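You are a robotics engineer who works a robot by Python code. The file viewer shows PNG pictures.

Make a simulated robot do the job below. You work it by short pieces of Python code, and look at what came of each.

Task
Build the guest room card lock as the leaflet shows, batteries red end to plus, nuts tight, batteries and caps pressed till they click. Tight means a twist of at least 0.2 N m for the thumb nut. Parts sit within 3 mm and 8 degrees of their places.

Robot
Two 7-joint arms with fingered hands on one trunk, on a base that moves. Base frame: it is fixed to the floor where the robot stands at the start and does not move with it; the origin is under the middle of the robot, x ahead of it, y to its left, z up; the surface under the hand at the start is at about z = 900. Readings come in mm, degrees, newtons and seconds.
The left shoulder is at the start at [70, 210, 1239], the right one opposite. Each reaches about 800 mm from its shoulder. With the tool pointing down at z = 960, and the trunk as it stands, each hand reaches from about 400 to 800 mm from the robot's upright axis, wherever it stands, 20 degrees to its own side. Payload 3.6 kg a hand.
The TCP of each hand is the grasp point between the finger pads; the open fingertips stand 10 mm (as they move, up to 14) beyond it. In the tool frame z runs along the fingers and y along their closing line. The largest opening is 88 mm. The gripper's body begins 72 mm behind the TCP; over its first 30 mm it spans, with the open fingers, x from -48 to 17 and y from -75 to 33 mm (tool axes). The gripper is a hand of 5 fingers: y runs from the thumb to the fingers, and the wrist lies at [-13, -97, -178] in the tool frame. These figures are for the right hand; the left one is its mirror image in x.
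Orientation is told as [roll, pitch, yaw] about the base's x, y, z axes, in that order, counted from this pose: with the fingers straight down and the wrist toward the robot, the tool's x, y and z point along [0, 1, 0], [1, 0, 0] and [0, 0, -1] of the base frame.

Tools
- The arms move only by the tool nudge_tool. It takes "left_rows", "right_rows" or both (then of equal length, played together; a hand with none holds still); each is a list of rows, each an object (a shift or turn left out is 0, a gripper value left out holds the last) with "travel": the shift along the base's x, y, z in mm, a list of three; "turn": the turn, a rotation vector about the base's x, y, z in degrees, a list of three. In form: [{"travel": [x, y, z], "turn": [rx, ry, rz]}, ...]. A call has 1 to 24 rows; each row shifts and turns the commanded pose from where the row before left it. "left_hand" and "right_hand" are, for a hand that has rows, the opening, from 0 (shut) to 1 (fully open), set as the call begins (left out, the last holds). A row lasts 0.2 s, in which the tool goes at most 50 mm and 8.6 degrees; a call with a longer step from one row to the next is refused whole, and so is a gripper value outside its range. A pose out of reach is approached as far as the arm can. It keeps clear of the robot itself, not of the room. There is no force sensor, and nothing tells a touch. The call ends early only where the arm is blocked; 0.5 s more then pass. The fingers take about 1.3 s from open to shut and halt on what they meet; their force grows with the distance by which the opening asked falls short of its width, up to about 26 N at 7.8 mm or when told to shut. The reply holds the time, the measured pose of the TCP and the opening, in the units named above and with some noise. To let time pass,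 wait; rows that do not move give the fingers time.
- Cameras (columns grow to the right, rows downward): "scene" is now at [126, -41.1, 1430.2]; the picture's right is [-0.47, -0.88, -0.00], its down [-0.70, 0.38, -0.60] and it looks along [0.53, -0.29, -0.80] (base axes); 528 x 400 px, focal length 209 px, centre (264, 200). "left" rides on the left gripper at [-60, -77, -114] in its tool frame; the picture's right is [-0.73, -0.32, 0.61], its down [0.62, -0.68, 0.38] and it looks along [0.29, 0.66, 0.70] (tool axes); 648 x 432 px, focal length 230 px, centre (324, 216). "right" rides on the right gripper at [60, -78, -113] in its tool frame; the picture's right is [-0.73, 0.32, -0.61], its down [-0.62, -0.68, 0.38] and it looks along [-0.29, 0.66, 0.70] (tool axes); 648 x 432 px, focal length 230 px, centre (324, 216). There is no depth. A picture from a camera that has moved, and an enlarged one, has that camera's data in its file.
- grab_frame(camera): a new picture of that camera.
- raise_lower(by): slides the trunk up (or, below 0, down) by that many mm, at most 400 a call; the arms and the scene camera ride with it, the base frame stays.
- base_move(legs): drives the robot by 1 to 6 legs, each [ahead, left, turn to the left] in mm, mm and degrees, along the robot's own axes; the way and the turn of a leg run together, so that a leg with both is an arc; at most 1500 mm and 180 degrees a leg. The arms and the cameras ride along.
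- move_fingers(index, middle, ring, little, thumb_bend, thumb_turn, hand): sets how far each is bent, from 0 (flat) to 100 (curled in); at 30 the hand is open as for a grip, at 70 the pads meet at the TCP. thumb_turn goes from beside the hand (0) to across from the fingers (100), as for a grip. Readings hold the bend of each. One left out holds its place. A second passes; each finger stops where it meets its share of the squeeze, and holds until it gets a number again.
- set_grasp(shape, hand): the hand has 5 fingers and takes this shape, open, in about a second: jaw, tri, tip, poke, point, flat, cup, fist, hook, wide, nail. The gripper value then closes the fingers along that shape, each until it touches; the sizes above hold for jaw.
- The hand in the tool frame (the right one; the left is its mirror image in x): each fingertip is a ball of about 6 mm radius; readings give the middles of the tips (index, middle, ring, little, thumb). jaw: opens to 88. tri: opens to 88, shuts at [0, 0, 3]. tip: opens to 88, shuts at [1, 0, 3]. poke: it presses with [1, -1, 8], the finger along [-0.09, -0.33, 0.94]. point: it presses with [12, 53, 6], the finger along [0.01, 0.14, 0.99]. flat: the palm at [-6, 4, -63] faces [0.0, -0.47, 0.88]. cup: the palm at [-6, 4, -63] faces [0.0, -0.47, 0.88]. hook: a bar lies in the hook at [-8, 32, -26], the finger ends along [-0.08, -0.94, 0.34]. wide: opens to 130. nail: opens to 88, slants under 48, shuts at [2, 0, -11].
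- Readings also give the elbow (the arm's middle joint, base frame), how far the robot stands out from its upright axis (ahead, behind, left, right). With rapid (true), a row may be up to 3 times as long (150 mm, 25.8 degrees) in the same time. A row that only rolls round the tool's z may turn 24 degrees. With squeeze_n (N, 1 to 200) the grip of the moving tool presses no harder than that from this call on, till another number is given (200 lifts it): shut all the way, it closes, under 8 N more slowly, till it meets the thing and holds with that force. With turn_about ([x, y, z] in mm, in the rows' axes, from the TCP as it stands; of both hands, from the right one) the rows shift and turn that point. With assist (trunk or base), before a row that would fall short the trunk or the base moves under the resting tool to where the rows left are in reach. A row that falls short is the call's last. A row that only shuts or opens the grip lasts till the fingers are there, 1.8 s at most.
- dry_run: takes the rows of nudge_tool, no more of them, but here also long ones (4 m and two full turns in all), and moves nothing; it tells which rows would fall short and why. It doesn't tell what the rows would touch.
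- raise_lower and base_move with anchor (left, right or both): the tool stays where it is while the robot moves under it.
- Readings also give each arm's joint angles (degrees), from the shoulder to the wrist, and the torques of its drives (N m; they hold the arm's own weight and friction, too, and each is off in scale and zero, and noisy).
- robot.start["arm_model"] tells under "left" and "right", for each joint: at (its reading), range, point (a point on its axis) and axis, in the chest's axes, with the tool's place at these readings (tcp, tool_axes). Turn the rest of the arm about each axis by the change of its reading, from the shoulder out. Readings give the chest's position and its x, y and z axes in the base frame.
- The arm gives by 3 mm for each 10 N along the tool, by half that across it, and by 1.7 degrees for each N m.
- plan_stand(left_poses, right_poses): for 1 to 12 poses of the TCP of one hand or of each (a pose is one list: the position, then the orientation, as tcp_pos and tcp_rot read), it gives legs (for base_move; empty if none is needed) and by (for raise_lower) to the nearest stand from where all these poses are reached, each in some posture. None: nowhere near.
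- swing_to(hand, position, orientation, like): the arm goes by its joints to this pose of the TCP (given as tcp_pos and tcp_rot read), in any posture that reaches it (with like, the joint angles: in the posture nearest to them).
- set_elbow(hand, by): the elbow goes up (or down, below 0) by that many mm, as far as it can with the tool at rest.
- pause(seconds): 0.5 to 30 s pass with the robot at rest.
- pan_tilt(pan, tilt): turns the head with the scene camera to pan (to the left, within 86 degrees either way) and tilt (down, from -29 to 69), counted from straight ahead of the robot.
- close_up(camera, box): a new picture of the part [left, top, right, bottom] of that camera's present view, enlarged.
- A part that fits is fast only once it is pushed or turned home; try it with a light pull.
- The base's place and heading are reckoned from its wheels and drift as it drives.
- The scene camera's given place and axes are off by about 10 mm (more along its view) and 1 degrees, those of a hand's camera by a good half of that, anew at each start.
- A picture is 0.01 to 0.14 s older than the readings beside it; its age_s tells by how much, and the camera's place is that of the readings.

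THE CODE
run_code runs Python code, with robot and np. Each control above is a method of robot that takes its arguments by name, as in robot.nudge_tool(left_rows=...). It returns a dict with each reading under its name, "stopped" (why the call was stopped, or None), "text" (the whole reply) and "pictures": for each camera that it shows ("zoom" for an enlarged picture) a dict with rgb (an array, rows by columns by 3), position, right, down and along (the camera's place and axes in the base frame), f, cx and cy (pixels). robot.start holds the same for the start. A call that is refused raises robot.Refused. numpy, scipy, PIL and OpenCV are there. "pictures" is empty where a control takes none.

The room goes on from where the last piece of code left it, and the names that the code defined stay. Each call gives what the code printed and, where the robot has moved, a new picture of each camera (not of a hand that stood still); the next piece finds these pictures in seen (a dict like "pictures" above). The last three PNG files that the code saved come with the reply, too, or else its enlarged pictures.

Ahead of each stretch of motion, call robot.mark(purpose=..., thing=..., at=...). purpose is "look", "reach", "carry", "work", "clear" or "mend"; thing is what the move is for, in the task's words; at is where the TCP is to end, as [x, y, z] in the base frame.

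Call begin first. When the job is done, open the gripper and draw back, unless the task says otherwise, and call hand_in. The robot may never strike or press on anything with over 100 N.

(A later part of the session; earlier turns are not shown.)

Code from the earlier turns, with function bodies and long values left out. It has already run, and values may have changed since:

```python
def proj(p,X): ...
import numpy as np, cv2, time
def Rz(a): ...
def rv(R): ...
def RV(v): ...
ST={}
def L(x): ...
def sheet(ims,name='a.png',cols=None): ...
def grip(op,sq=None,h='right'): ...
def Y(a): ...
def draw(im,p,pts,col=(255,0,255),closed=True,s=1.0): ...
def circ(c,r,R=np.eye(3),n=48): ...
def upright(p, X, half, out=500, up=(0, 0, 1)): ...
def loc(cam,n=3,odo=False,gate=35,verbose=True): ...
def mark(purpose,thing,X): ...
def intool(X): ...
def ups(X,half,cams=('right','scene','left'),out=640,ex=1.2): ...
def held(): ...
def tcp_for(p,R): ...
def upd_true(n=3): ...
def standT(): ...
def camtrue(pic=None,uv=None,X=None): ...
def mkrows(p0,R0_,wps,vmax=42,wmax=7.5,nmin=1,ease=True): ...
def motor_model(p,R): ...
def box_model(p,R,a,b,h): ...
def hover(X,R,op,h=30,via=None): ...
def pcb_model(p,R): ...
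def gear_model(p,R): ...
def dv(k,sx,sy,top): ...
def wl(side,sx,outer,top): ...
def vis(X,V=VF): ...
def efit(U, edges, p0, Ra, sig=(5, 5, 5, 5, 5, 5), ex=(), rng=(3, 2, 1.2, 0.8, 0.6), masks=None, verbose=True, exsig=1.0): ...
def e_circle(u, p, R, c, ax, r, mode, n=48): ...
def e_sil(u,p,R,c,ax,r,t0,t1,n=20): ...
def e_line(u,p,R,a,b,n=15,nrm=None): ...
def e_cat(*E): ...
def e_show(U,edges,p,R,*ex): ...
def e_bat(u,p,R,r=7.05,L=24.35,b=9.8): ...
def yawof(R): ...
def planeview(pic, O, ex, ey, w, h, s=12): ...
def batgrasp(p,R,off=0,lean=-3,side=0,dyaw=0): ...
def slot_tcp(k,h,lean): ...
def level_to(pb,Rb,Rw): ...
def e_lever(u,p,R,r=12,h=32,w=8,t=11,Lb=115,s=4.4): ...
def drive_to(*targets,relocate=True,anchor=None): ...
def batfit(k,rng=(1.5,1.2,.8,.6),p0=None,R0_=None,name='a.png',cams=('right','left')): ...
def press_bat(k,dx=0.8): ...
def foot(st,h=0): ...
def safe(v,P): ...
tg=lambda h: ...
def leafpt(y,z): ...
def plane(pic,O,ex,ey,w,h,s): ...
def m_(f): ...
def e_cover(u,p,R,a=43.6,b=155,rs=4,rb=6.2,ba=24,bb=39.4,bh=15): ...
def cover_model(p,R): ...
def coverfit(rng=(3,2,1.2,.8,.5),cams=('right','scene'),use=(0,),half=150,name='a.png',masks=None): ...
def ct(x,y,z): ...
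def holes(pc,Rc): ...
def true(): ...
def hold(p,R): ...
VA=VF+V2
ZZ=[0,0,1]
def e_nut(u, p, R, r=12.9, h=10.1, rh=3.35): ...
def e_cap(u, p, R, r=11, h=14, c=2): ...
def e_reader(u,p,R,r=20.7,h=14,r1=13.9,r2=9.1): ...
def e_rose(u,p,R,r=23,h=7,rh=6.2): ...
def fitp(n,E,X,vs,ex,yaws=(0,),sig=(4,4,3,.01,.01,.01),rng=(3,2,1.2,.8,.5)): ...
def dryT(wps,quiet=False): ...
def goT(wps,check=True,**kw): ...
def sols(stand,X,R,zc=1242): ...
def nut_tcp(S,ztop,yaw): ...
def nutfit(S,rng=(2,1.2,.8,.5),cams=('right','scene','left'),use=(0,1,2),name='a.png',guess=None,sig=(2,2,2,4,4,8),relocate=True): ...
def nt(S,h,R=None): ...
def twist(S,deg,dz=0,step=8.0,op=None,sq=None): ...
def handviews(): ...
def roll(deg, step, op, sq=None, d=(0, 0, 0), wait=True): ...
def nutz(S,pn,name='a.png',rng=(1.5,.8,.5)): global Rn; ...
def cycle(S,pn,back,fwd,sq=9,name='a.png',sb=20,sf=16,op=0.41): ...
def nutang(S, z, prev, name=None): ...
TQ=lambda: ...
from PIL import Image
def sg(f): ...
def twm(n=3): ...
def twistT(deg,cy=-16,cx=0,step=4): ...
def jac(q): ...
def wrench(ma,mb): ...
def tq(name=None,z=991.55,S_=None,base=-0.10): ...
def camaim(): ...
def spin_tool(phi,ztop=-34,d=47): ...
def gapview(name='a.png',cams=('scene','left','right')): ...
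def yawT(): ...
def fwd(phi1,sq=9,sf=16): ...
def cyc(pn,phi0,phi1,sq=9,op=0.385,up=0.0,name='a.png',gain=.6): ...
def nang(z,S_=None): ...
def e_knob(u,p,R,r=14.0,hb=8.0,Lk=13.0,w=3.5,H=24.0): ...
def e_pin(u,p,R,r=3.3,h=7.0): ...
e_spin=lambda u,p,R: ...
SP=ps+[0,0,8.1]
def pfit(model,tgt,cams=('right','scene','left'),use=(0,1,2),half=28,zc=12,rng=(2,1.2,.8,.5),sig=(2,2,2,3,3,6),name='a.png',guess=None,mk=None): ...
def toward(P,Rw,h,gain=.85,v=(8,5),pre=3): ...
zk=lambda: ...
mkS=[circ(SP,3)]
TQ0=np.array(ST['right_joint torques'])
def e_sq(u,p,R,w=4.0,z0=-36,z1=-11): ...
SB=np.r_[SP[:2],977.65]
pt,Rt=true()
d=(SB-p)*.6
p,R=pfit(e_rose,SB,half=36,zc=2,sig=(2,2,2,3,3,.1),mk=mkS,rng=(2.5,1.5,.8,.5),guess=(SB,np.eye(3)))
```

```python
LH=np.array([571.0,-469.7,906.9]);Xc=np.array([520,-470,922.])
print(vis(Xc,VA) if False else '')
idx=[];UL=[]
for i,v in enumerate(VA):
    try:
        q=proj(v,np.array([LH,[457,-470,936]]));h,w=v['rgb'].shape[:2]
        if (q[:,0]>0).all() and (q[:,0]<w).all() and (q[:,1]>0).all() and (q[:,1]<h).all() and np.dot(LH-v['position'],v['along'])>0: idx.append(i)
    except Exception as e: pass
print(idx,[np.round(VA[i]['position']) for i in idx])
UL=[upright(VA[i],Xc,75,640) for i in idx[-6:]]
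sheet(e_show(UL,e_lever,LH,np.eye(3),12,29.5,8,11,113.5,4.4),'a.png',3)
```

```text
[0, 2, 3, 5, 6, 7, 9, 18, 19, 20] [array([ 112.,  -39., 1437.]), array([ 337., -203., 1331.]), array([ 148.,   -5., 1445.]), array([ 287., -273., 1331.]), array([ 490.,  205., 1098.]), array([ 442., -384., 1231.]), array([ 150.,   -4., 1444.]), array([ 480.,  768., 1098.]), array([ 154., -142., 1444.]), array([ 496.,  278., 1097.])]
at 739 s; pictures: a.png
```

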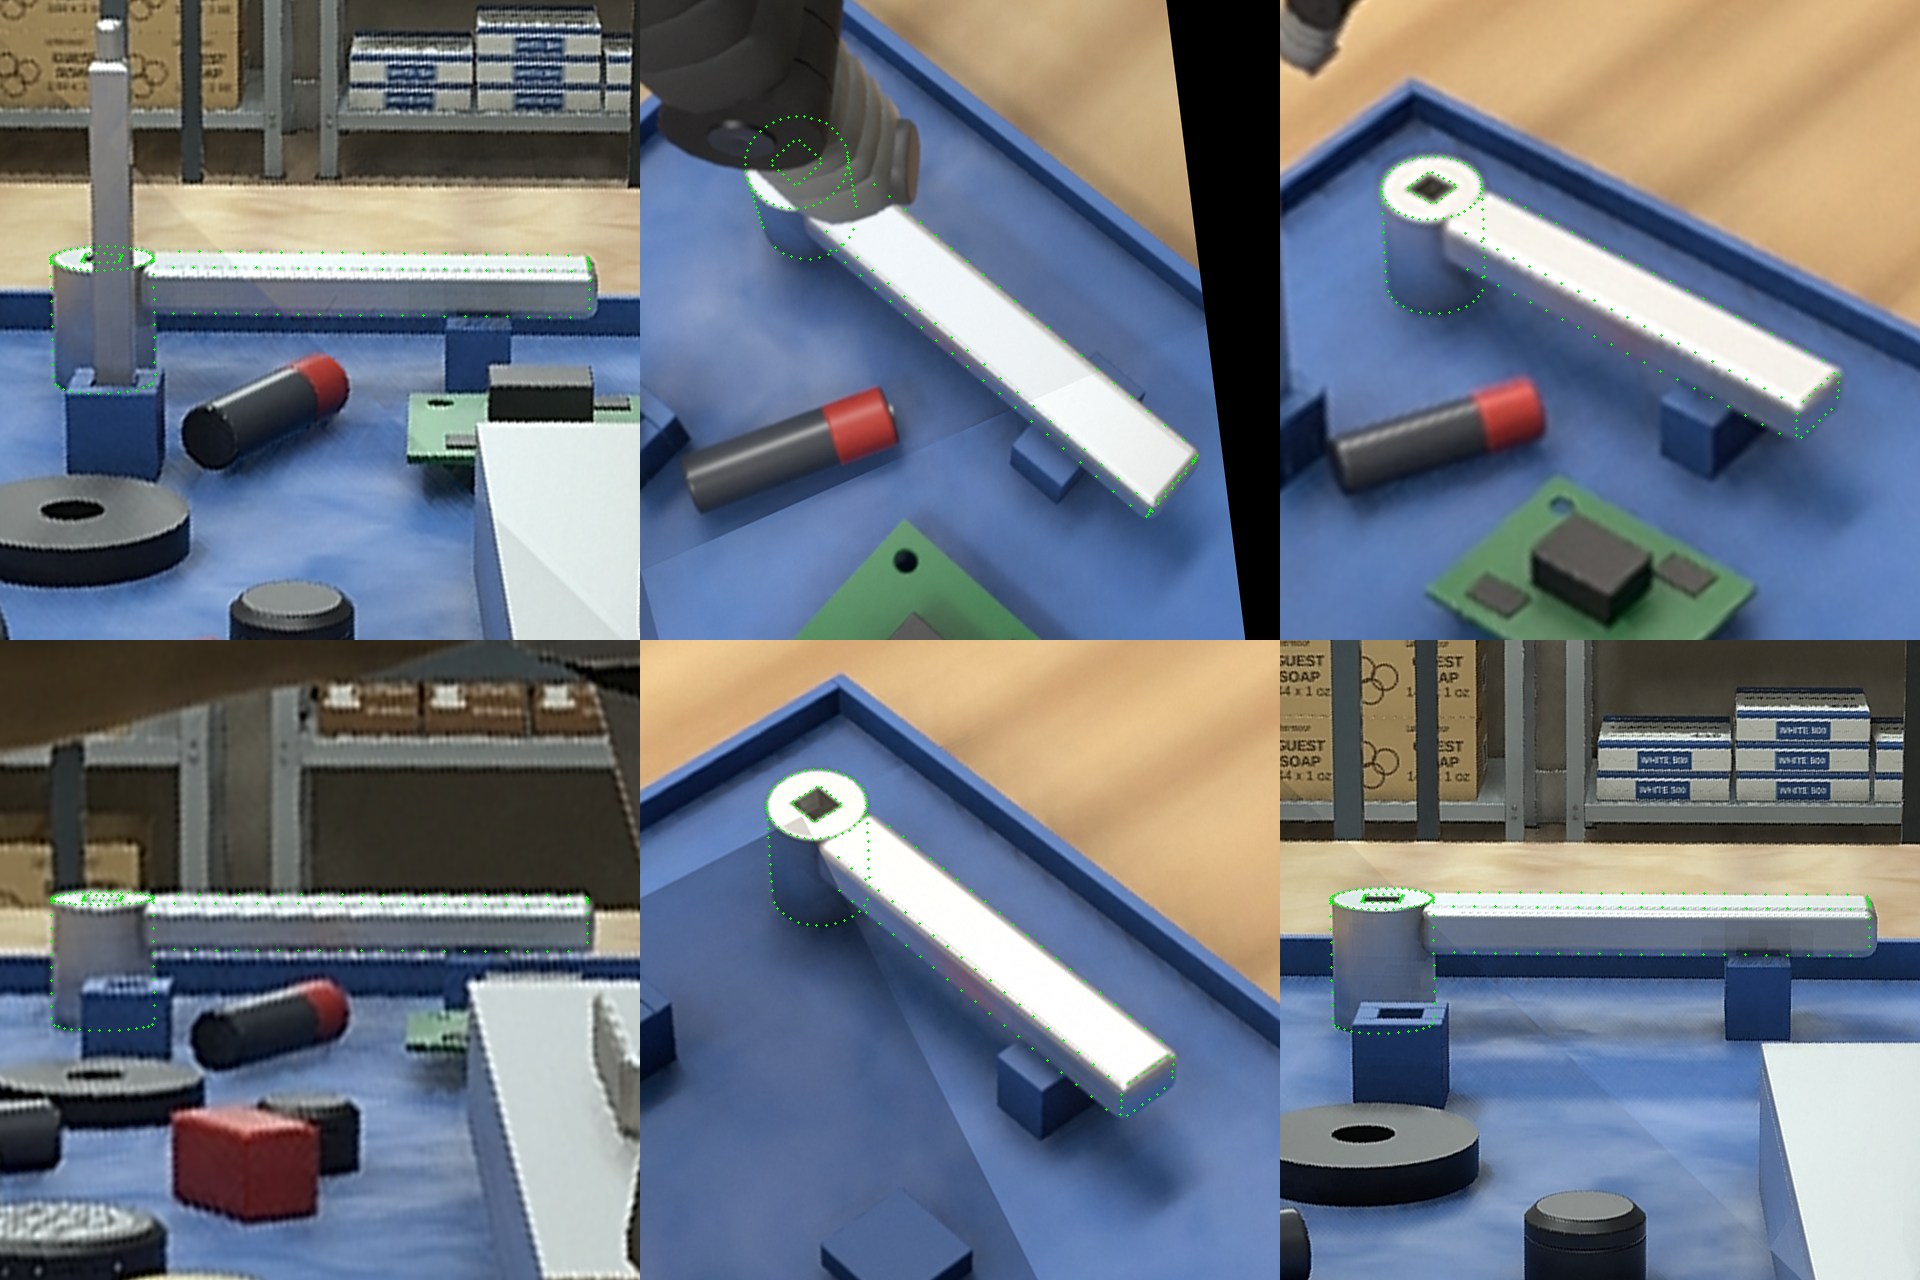

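```python
def e_lev(u,p,R,r=12,h=29.6,w=8,t=11.7,Lb=115,s=4.5):
    c=R.T@(u['position']-p);k=.55
    E=[e_sil(u,p,R,[0,0,0],ZZ,r,1,h-12,10),e_circle(u,p,R,[0,0,0],ZZ,r,-1,32),e_circle(u,p,R,[0,0,h],ZZ,r,0,40)]
    def ed(a,b,n1,n2,n):
        m=(np.array(a)+np.array(b))/2;f1=np.dot(n1,c-m)>0;f2=np.dot(n2,c-m)>0
        if f1!=f2:
            o=-k*(np.array(n1)+np.array(n2));E.append(e_line(u,p,R,np.array(a)+o,np.array(b)+o,n))
    for sg_ in (1,-1):
        ed([-18,sg_*w,h],[-Lb+3,sg_*w,h],[0,sg_,0],[0,0,1],24);ed([-18,sg_*w,h-t],[-Lb+3,sg_*w,h-t],[0,sg_,0],[0,0,-1],24)
        ed([-Lb,sg_*w,h-t+2],[-Lb,sg_*w,h-2],[-1,0,0],[0,sg_,0],6)
    ed([-Lb,-w+2,h],[-Lb,w-2,h],[-1,0,0],[0,0,1],7);ed([-Lb,-w+2,h-t],[-Lb,w-2,h-t],[-1,0,0],[0,0,-1],7)
    if (c[2]-h)>.35*np.hypot(c[0],c[1]):
        for a,b in (((s,s-1),(s,1-s)),((-s,s-1),(-s,1-s)),((s-1,s),(1-s,s)),((s-1,-s),(1-s,-s))): E.append(e_line(u,p,R,[*a,h],[*b,h],5))
    return e_cat(*E)
UL=[upright(VA[i],Xc,70,900) for i in (19,20,9,7)]
pl,Rl=efit(UL[:3],e_lev,LH,np.eye(3),sig=(2,2,.3,1,1,3),ex=(12,29.6,8,11.7,115,4.5),rng=(2,1.2,.8,.5),exsig=1)
sheet(e_show(UL[:2],e_lev,pl,Rl),'a.png',2)
pt,Rt=true();st=standT();dy=st[1]+150;GL=pl+Rl@[-38,0,29.6]
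wps=[(pt+[0,0,35],Rt,20),(pt+[0,0,66],Rt,25),(np.array([575,330,1062.]),Y(52),42),(np.array([540,100,1030.]),Y(80),48),(GL+[0,dy,55],Y(90),35)]
dryT(wps);print(GL+[0,dy,55])
```

```text
efit [ 570.662 -469.515  906.742] rx,ry,yaw [-0.68   0.067  0.197] ex [ 11.96   29.919   8.042  12.289 114.859   4.169] sd [0.044 0.081 0.086 0.182 0.066 0.058] n 341 med 0.07
every row is in reach
[532.695 -14.708 991.385]
at 739 s; pictures: scene, a.png
```

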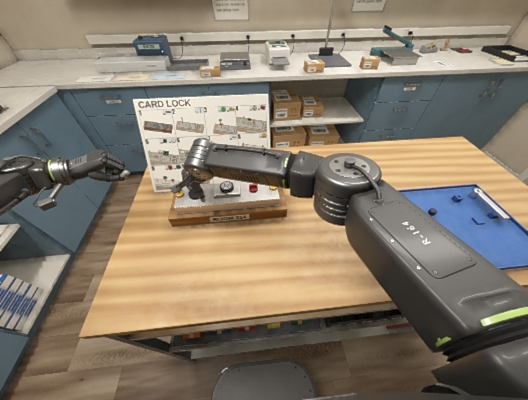

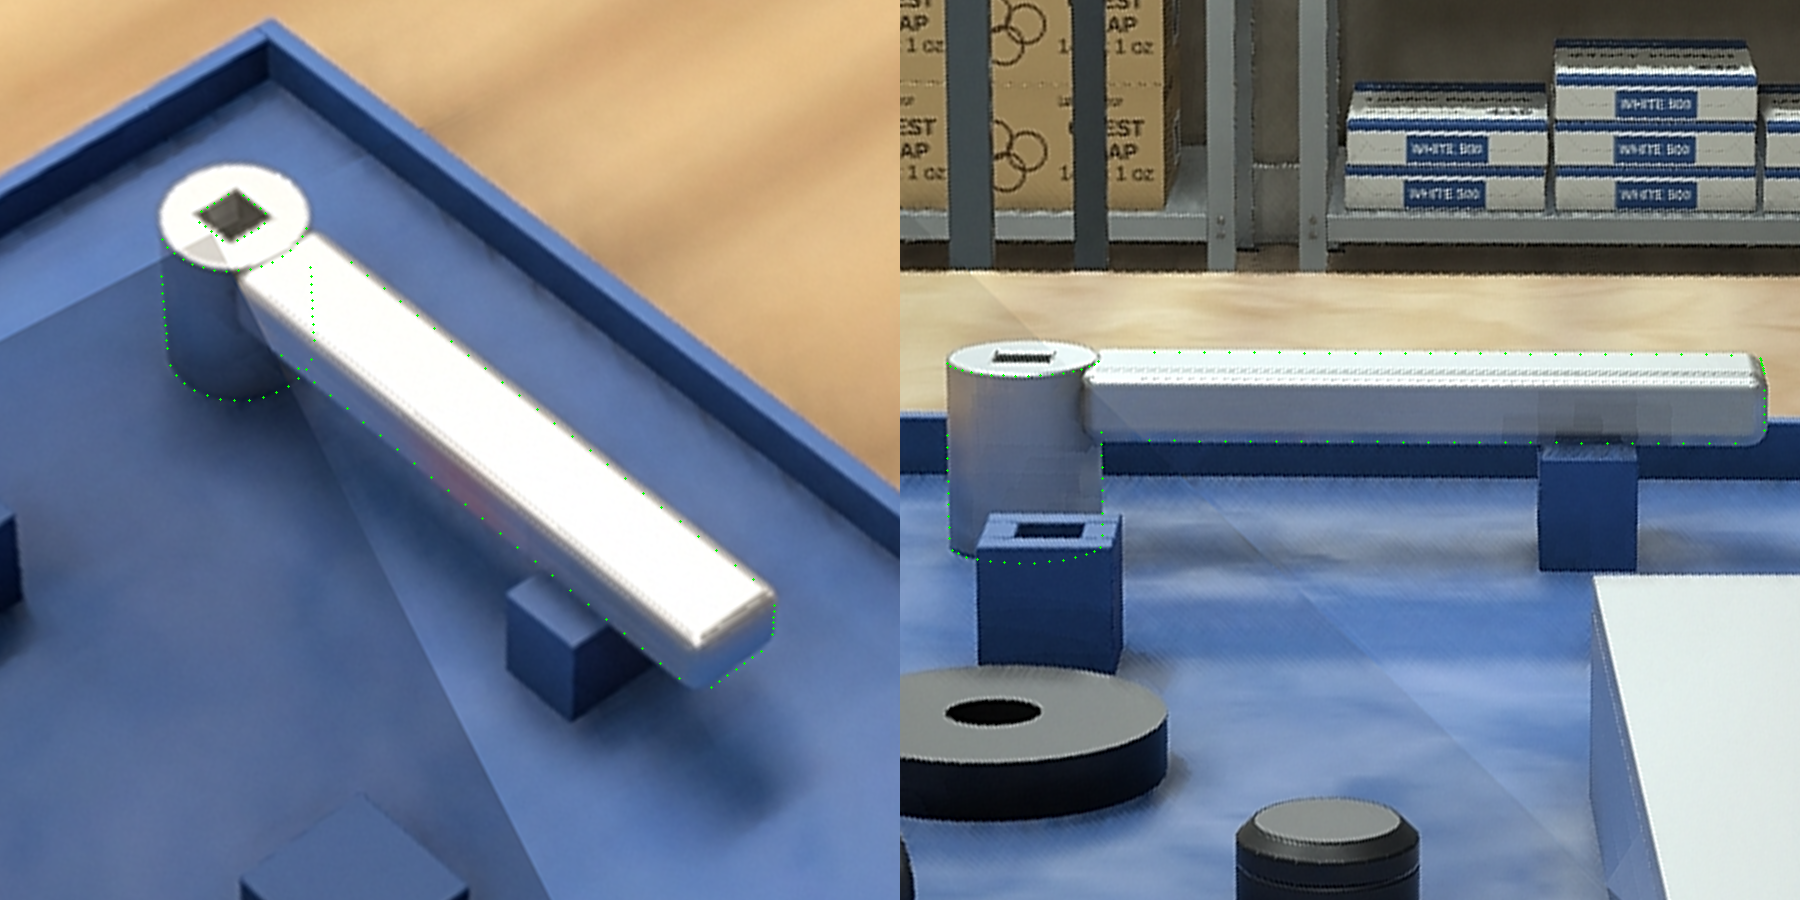

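```python
e_lev.__defaults__=(12,30.0,8,12.0,115,4.4)
mark('reach','lever',GL+[0,0,-2])
goT(wps)
drive_to((6,-150,-0.4))
camtrue();print(true()[0])
loc('left',3)
U=ups(Xc,75,cams=('right','scene','left'),out=800)
p,R=efit(U[:1],e_lev,pl,Rz(.2),sig=(4,4,.3,.2,.2,2),rng=(4,2.5,1.5,.8,.5))
sheet(e_show(U,e_lev,p,R),'a.png',3);print(p,intool(p+R@[-38,0,30]))
```

```text
t=743.8 aim [532.695 -14.708 991.385] meas-aim [ 0.577  1.051 -1.985] [ 0.3   -0.    -0.042] w 53.8 q [ 77  59 -84  74 122 -76 -83]
 loc scene n 618 / 801 near 0 d [ 0.692 15.361 -0.167] [-0.007  0.002 -0.163] sd 0.2
stand [   9.968 -161.35    -0.205] t 747.0 tcp [ 535.828 -474.45   989.3  ] left [ 606.336  158.227 1068.8  ]
 camtrue-aim [-0.236  1.129 -0.446] [0.022 0.04  0.11 ]
[ 535.592 -473.321  988.854]
 loc left n 71 / 144 near 5 d [-0.267 -0.272 -0.108] [-0.008 -0.052  0.028] sd 0.83
efit [ 571.064 -469.221  906.92 ] rx,ry,yaw [-0.13   0.021  0.385] ex [] sd [0.069 0.118 0.146 0.18  0.164 0.091] n 82 med 0.06
[ 571.064 -469.221  906.92 ] [ 2.53   3.557 51.945]
at 747 s; pictures: scene, right, left
```

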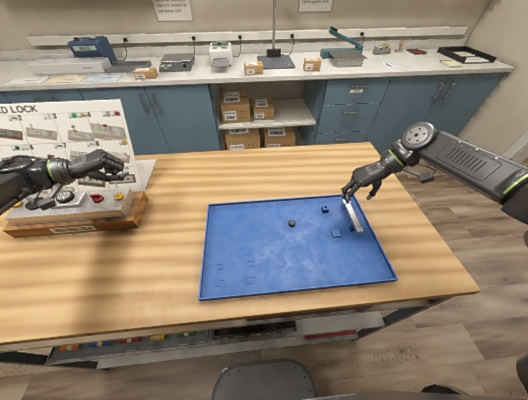

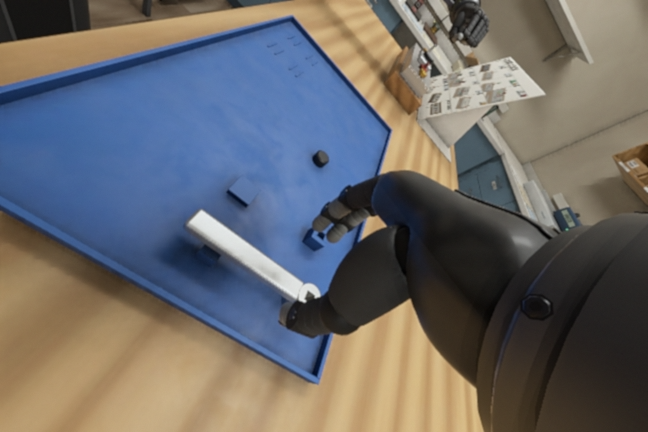

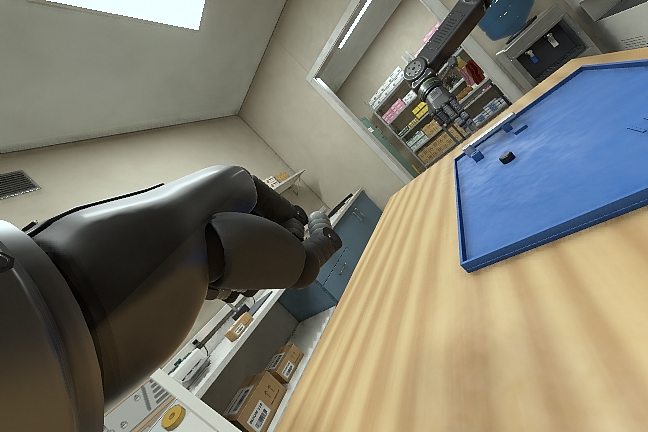

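```python
pl,Rl=p.copy(),Rz(yawof(R));RL=Y(90+yawof(R));g=pl+Rl@[-39,0,30-2.2]
goT([(g+[0,0,14],RL,25),(g,RL,8)],op=0.36)
camtrue()
U=ups(pl+[-50,0,15],72,cams=('right','scene','left'),out=640)
p,R=efit(U[:1],e_lev,pl,Rl,sig=(4,4,.5,.2,.2,1),rng=(3,1.5,.8,.5))
sheet(e_show(U,e_lev,p,R),'b.png',3);print(p,intool(p+R@[-39,0,30]))
```

```text
t=748.4 aim [ 532.065 -469.482  934.72 ] meas-aim [ 1.303  0.001 -0.22 ] [-0.   -0.    0.21] w 29.8 q [ 71  56 -84  71 121 -72 -86]
 camtrue-aim [ 0.239  0.175 -1.019] [-0.105 -0.025  0.319]
efit [ 571.942 -469.875  906.958] rx,ry,yaw [-0.036  0.068  0.389] ex [] sd [0.08  0.191 0.296 0.196 0.175 0.126] n 62 med 0.04
[ 571.942 -469.875  906.958] [-0.667 -0.828 -3.302]
at 748 s; pictures: scene, right, b.png
```

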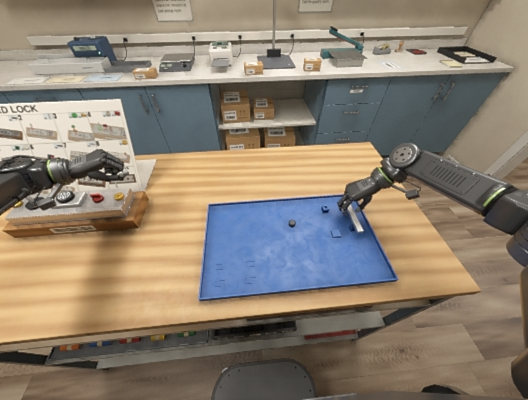

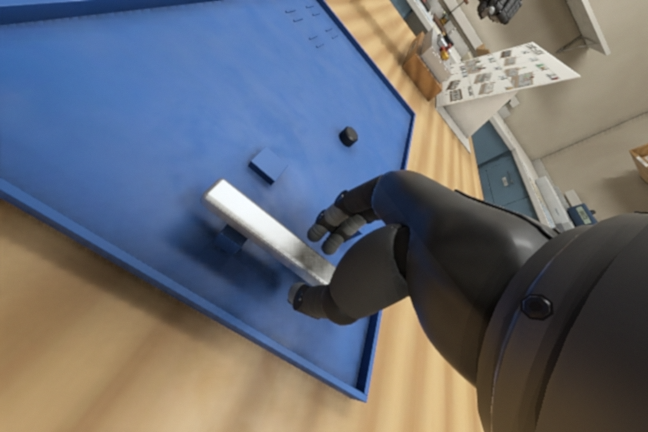

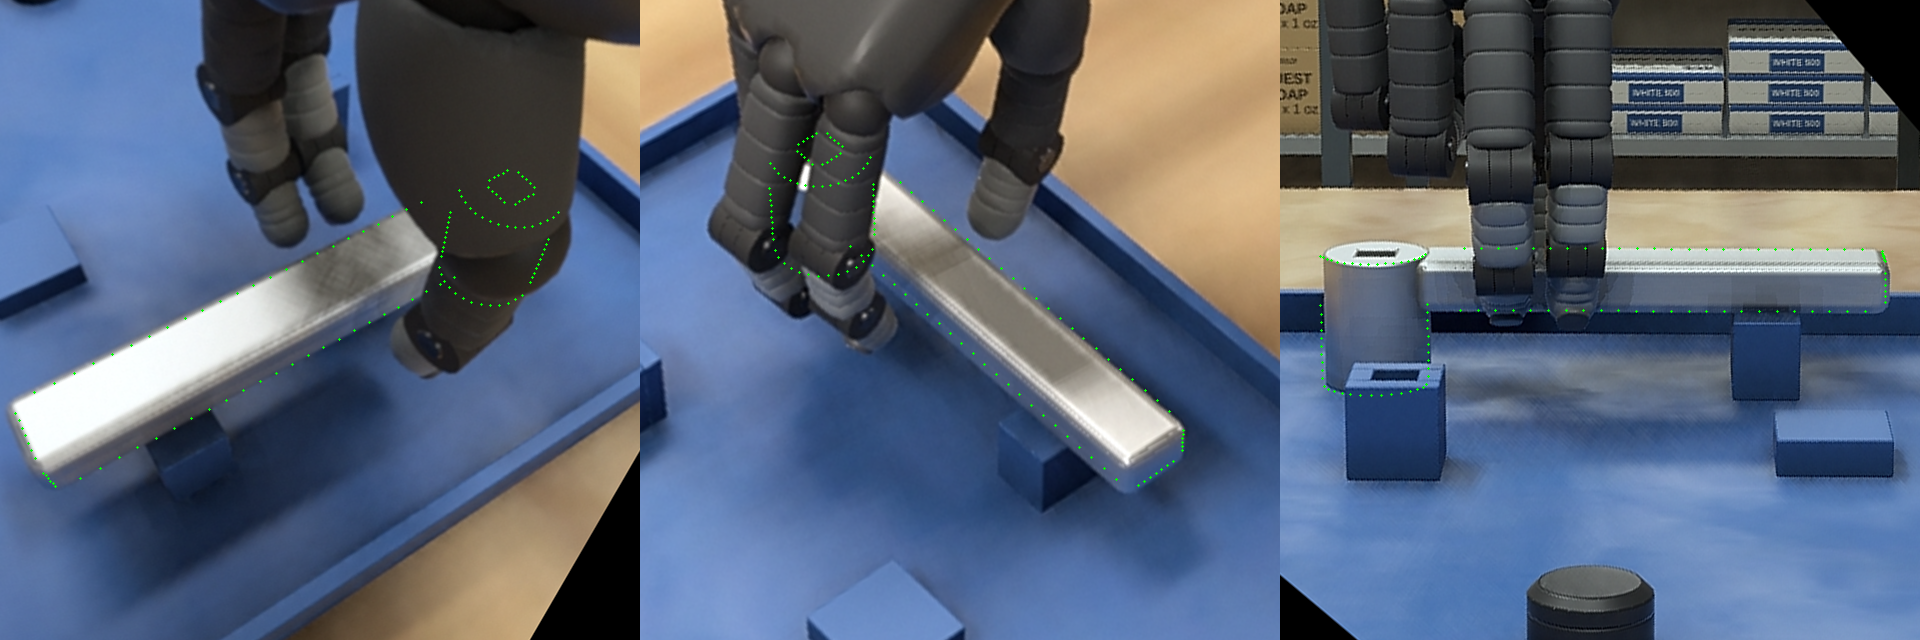

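```python
grip(0,14)
mark('carry','lever',[569,464,1014])
pt,Rt=true();p0,Rp0=p.copy(),R.copy()
goT([(pt+[0,0,12],Rt,8),(pt+[0,4,52],Rt,22)])
camtrue();pt2,Rt2=true();loc('scene',2,verbose=False)
U=ups(p0+pt2-pt+[-50,0,15],72,cams=('right','scene','left'),out=640)
p,R=efit(U,e_lev,p0+pt2-pt,Rp0,sig=(3,3,3,4,4,4),rng=(4,2.5,1.5,.8))
sheet(e_show(U,e_lev,p,R),'b.png',3);print(p,intool(p+R@[-39,0,30]),R[:,2],ST['right_fingertips']);hold(p,R)
```

```text
grip w 12.3 tips [[7.1, 11.4, 3.1], [-8.3, 11.2, 4.0], [-21.1, -5.7, -49.7], [-29.8, -7.1, -56.6], [-0.2, -13.9, 2.2]] err [ 1.277  0.818 -0.666]
t=751.7 aim [ 532.303 -465.307  985.701] meas-aim [1.3   0.034 0.699] [ 0.105  0.025 -0.108] w 12.1 q [ 77  59 -84  76 121 -75 -81]
 camtrue-aim [ 0.538 -0.746  1.332] [-0.069 -0.024 -0.182]
efit [ 570.392 -470.025  959.1  ] rx,ry,yaw [-4.618  0.398 -0.36 ] ex [] sd [0.035 0.103 0.052 0.231 0.044 0.049] n 274 med 0.14
[ 570.392 -470.025  959.1  ] [ 1.235 -1.308 -2.238] [0.007 0.08  0.997] [[7.1, 11.4, 3.1], [-6.8, 11.1, 4.9], [-21.0, -3.6, -54.5], [-31.3, -4.8, -58.4], [-0.2, -13.9, 2.2]]
at 752 s; pictures: scene, right, b.png
```

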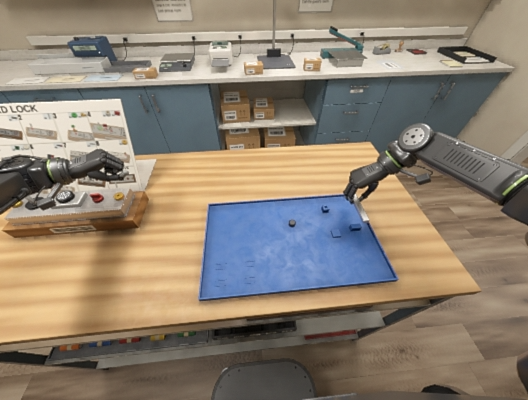

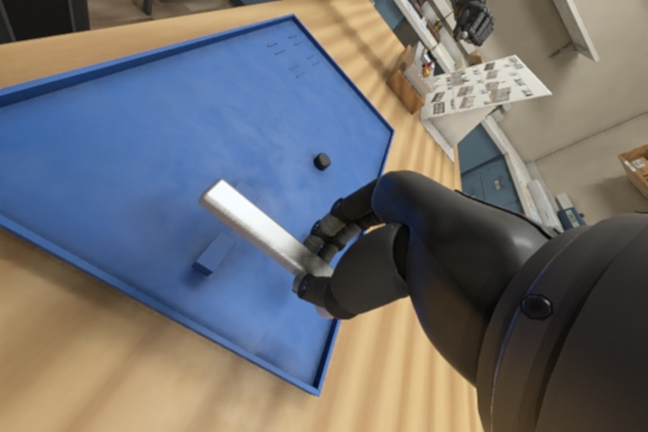

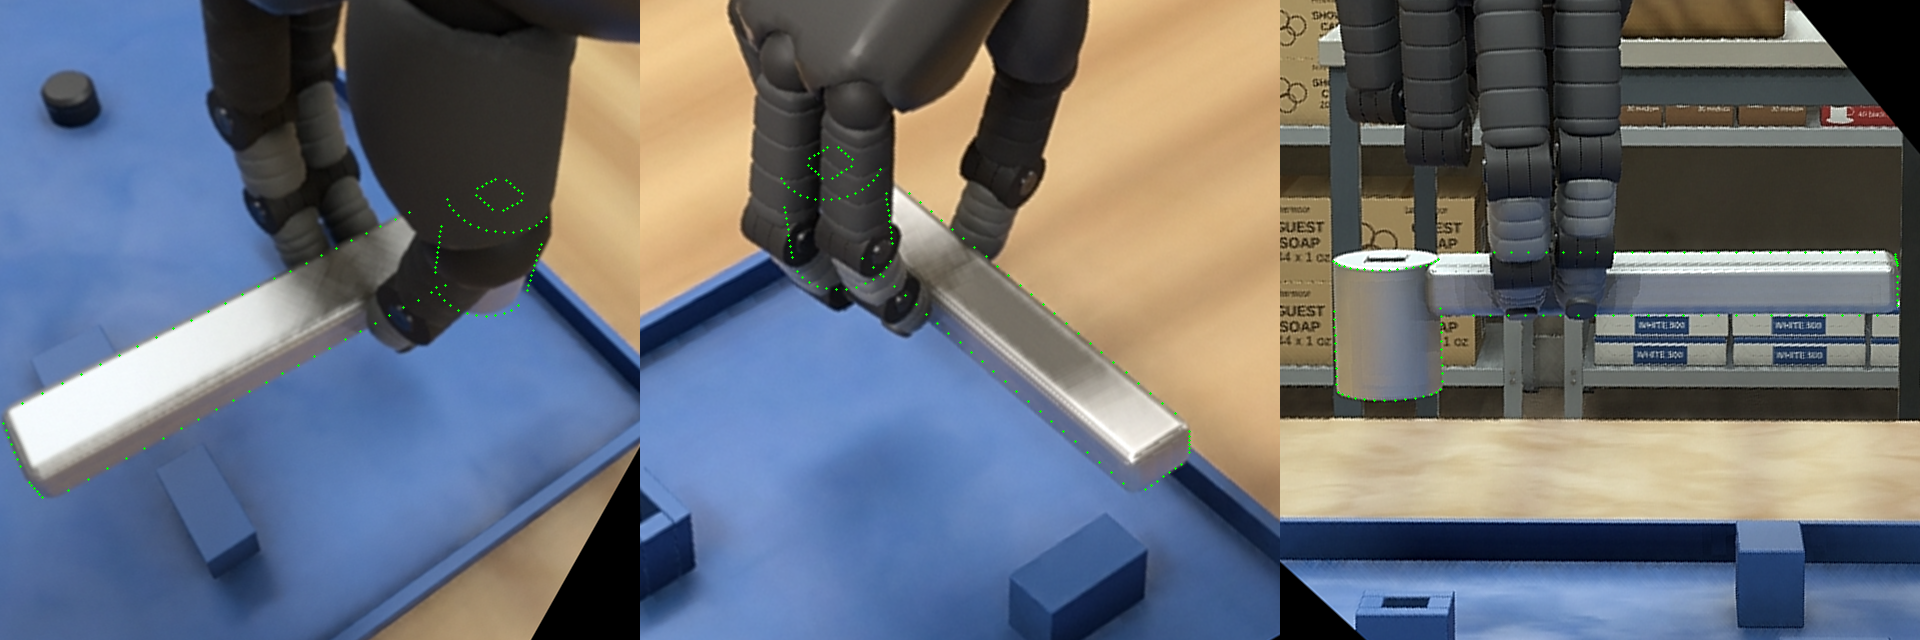

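```python
drive_to((6,400,-0.4))
loc('left',3);loc('scene',3);camtrue()
pg,Rg=held()
U=ups(pg+[-50,0,15],72,cams=('right','scene','left'),out=800)
p,R=efit(U,e_lev,pg,Rg,sig=(3,3,3,4,4,4),rng=(3,1.5,.8,.5))
sheet(e_show(U,e_lev,p,R),'b.png',3);print(p,intool(p+R@[-39,0,30]),R[:,2])
U=ups(SP-[0,0,12],22,cams=('scene','left'),out=640)
ps,_=efit(U,e_spin,SP-[0,0,8.1],np.eye(3),sig=(2,2,2,.1,.1,.1),rng=(1.2,.8,.5))
pq,Rq=efit(U,lambda u,p,R:e_sq(u,p,R,4.1,-36,-11),SP,Rz(.5),sig=(1,1,.01,1,1,5),rng=(1.2,.8,.5))
sheet(e_show(U,e_sq,pq,Rq,4.1),'a.png',2)
```

```text
loc scene n 829 / 1035 near 0 d [ -3.169 -19.419   0.02 ] [-0.001 -0.003 -0.182] sd 0.12
stand [  4.514 390.66   -0.287] t 755.7 tcp [526.744  80.804 987.   ] left [ 603.676  703.14  1068.5  ]
 loc left n 687 / 978 near 542 d [ 0.441 -0.392 -0.815] [-0.031  0.007 -0.019] sd 0.08
 loc scene n 1523 / 1830 near 0 d [0.055 0.061 0.036] [-0.005 -0.002 -0.005] sd 0.06
 camtrue-aim [ 0.191  1.576 -0.93 ] [-0.145  0.051 -0.105]
efit [564.5    78.113 959.043] rx,ry,yaw [-2.788  0.675 -0.456] ex [] sd [0.033 0.09  0.046 0.208 0.039 0.045] n 256 med 0.07
[564.5    78.113 959.043] [ 1.087 -2.501 -3.388] [0.012 0.049 0.999]
efit [ 608.32   464.578 1016.214] rx,ry,yaw [ 0.    -0.005  0.   ] ex [] sd [0.055 0.054 0.052 0.099 0.1   0.1  ] n 100 med 0.08
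efit [ 608.373  464.555 1024.185] rx,ry,yaw [-0.033  0.084 -3.819] ex [] sd [0.157 0.147 0.01  0.342 0.381 0.764] n 62 med 0.03
at 756 s; pictures: scene, right, left, a.png
```

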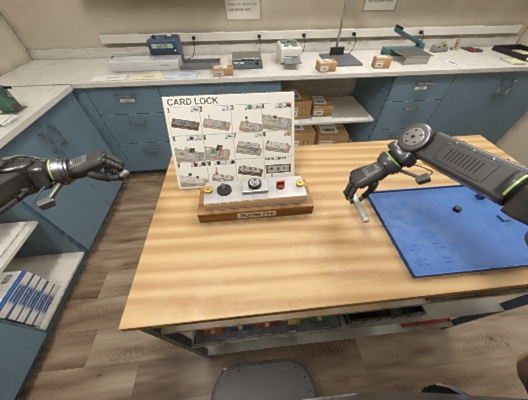

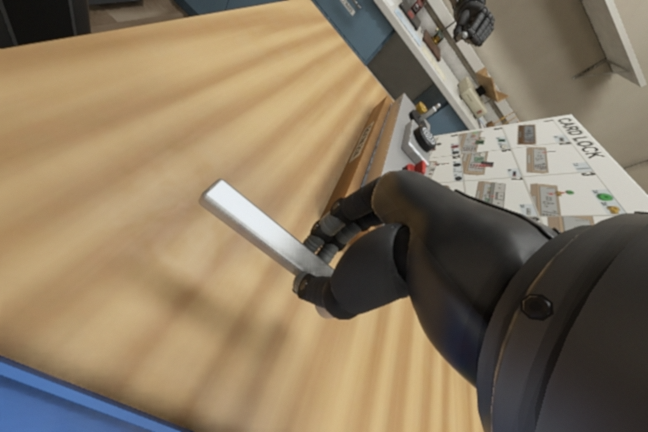

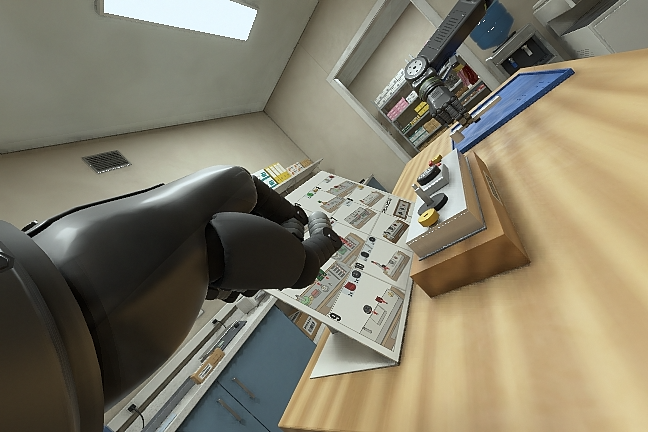

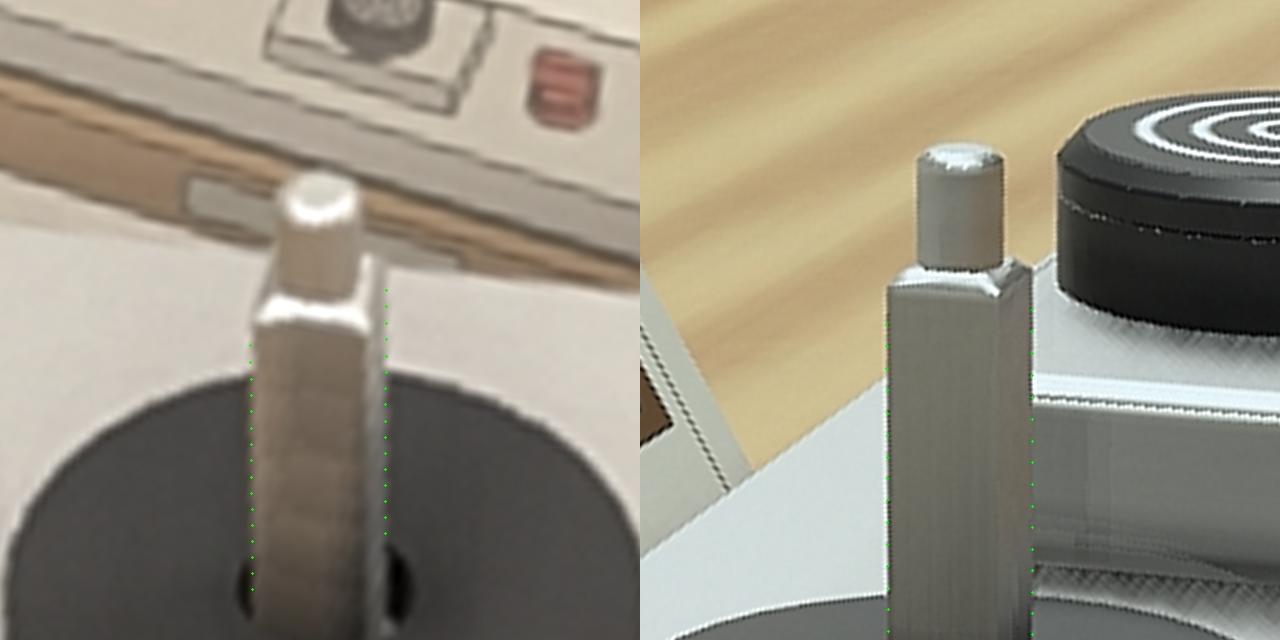

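```python
for u in U:
    d=u['position']-SP;print(u['position'],np.degrees(np.arctan2(d[1],d[0])))
def e_sq2(u,p,R,w=4.0,z0=-30,z1=-11):
    c=R.T@(u['position']-p);E=[]
    for s in (1,-1):
        for t in (1,-1):
            if s*(c[0]-s*w)>0 or t*(c[1]-t*w)>0: E.append(e_line(u,p,R,[s*w,t*w,z0],[s*w,t*w,z1],16))
    return e_cat(*E)
pq,Rq=efit(U,e_sq2,SP,Rz(1.5),sig=(1,1,.01,1,1,5),rng=(.7,.5,.4),ex=(4.0,),exsig=.3)
sheet(e_show(U,e_sq2,pq,Rq),'a.png',2)
from IPython.display import display if False else None
```

```text
Traceback (most recent call last):
  File "code287", line 11
    from IPython.display import display if False else None
                                        ^^
SyntaxError: invalid syntax
at 756 s; pictures: none, as the robot has not moved
```

```python
for u in U:
    d=u['position']-SP;print(u['position'],np.degrees(np.arctan2(d[1],d[0])))
def e_sq2(u,p,R,w=4.0,z0=-30,z1=-11):
    c=R.T@(u['position']-p);E=[]
    for s in (1,-1):
        for t in (1,-1):
            if s*(c[0]-s*w)>0 or t*(c[1]-t*w)>0: E.append(e_line(u,p,R,[s*w,t*w,z0],[s*w,t*w,z1],16))
    return e_cat(*E)
pq,Rq=efit(U,e_sq2,SP,Rz(1.5),sig=(1,1,.01,1,1,5),rng=(.7,.5,.4),ex=(4.0,),exsig=.3)
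sheet(e_show(U,e_sq2,pq,Rq),'a.png',2)
Image.open('b.png').save('c.png')
```

```text
[ 152.153  383.27  1446.547] -169.90697904900566
[ 496.713  802.539 1097.819] 108.28058695962315
efit [ 608.34   464.651 1024.185] rx,ry,yaw [-0.301  0.042  0.36 ] ex [4.01] sd [0.141 0.136 0.01  0.362 0.377 0.52 ] n 94 med 0.02
at 756 s; pictures: a.png
```

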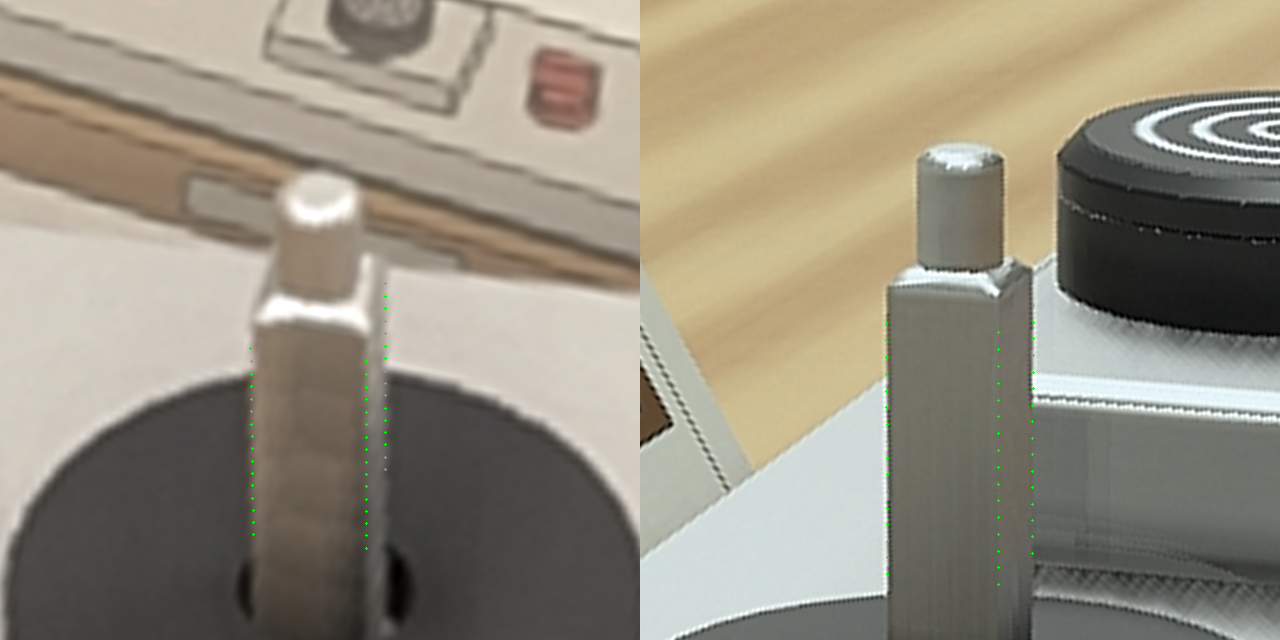

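```python
SP=np.array([608.35,464.55,1024.25]);mkS=[circ(SP,3)]
pg,Rg=held();hold(p,RV(np.array([-.7,0,0]))@R) if False else hold(p,R)
g,RP=tcp_for(SP+[0,0,6],Rz(.6));print(g,rv(RP@Y(90).T))
wps=[(np.array([535,160,1050.]),RP,35),(np.array([564,390,1080.]),RP,42),(g+[0,-2,16],RP,20),(g,RP,9)]
goT(wps)
def lfit(guess=None,rng=(2.5,1.5,.8,.5),sig=(2,2,2,3,2,2)):
    upd_true(3);loc('left',2,verbose=False);loc('scene',2,verbose=False)
    pg,Rg=held() if guess is None else guess
    Ua=ups(pg+Rg@[-50,0,18],70,cams=('right','scene','left'),out=1000)
    Ub=ups(pg+[0,0,10],26,cams=('right','scene','left'),out=640)
    p,R=efit(Ua+Ub[1:],e_lev,pg,Rg,sig=sig,rng=rng)
    print('hub bottom - tip',p-SP,'axis',R[:,2],'yaw %.2f'%yawof(R),'in tool',intool(p))
    ims=e_show(Ub,e_lev,p,R)
    for im,u in zip(ims,Ub): draw(im,u,circ(SP,3),(255,255,0))
    ia=[np.array(Image.fromarray(i).resize((640,640))) for i in e_show(Ua,e_lev,p,R)]
    sheet(ims+ia,'a.png',3);return p,R
p,R=lfit();hold(p,R)
```

```text
[ 570.41   466.823 1056.994] [ 2.641 -0.631  1.447]
t=760.1 aim [ 570.41   466.823 1056.994] meas-aim [ 0.434 -1.673  0.806] [ 0.06   0.266 -0.037] w 11.6 q [ 87  11 -86  64 112 -62 -46]
 loc right n 228 / 300 near 215 d [-0.43  -0.738 -0.304] [ 0.021 -0.051  0.124] sd 0.16
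 true-aim [ 0.439 -2.366  0.742] [-0.008  0.031 -0.02 ]
efit [ 609.148  464.174 1029.318] rx,ry,yaw [ 1.662 -0.169  0.38 ] ex [] sd [0.03  0.059 0.032 0.128 0.039 0.033] n 413 med 0.10
hub bottom - tip [ 0.798 -0.376  5.068] axis [-0.003 -0.029  1.   ] yaw 0.38 in tool [-37.963  -2.546  28.752]
at 760 s; pictures: scene, right, a.png
```

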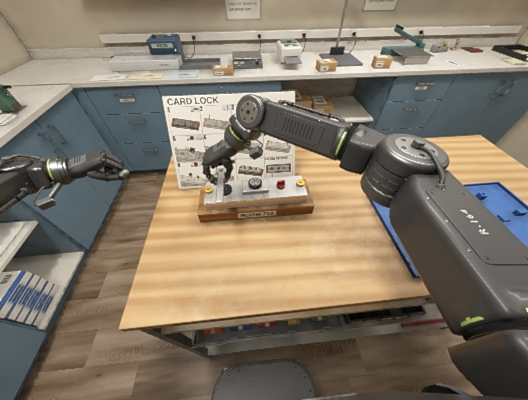

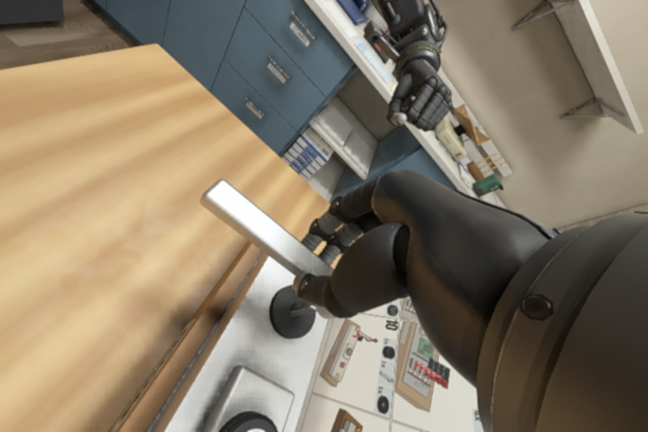

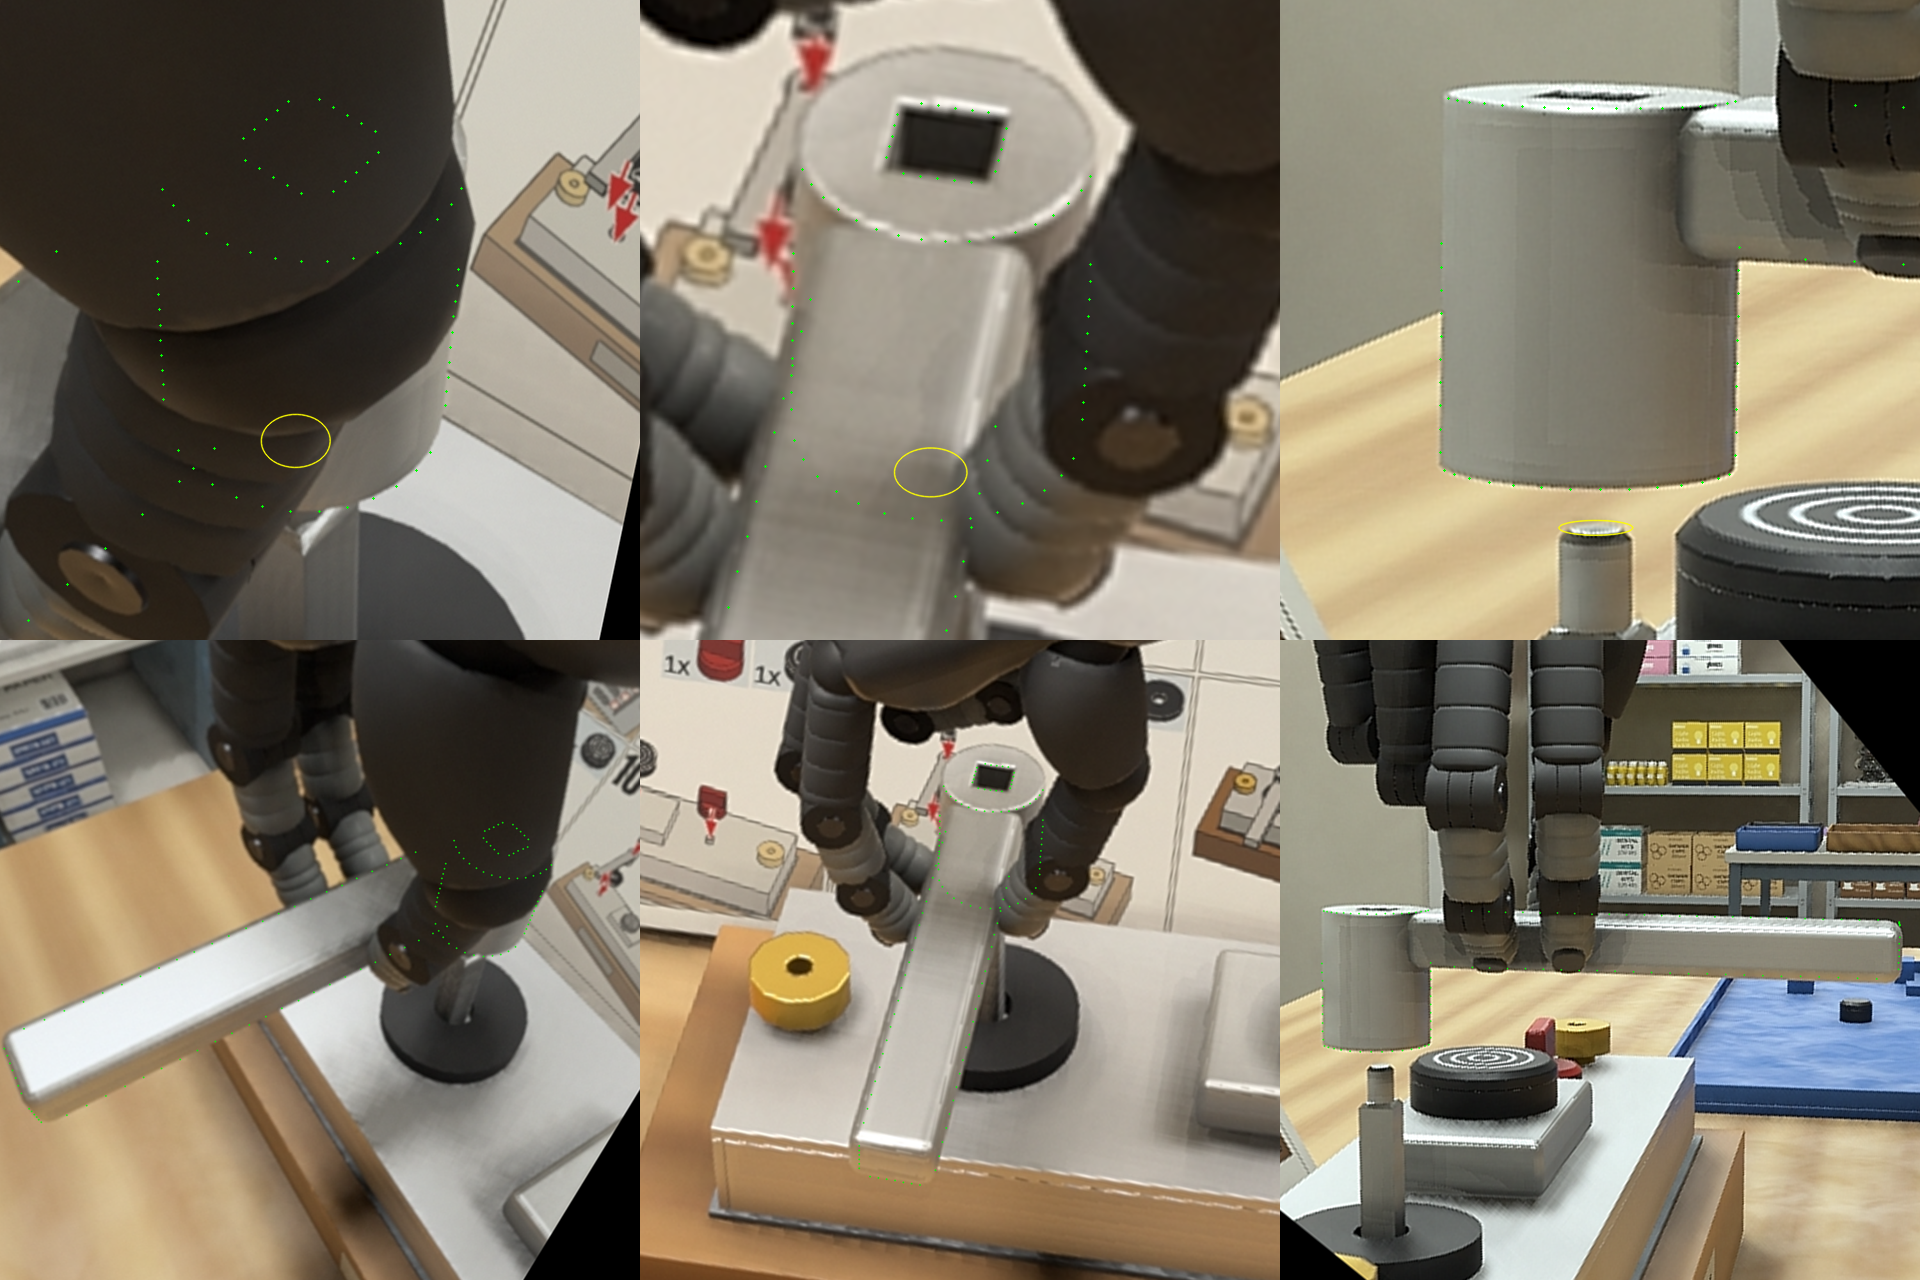

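```python
toward(SP,Rz(.6),1.3,gain=.8,v=(5,3),pre=1.5)
p,R=lfit();hold(p,R)
```

```text
t=761.1 aim [ 570.286  465.438 1054.053] meas-aim [-1.214 -0.051  0.647] [-0.071  0.132  0.263] w 12.0 q [ 87  10 -86  63 112 -63 -46]
 loc right n 198 / 273 near 189 d [ 0.336 -0.23   0.28 ] [0.031 0.008 0.021] sd 0.19
 true-aim [-0.095 -0.621  0.364] [-0.018  0.125  0.288]
efit [ 608.378  464.407 1025.902] rx,ry,yaw [ 0.369 -0.042  1.103] ex [] sd [0.03  0.058 0.033 0.128 0.041 0.032] n 404 med 0.09
hub bottom - tip [ 0.028 -0.143  1.652] axis [-0.001 -0.006  1.   ] yaw 1.10 in tool [-37.998  -2.175  28.687]
at 761 s; pictures: scene, right, a.png
```

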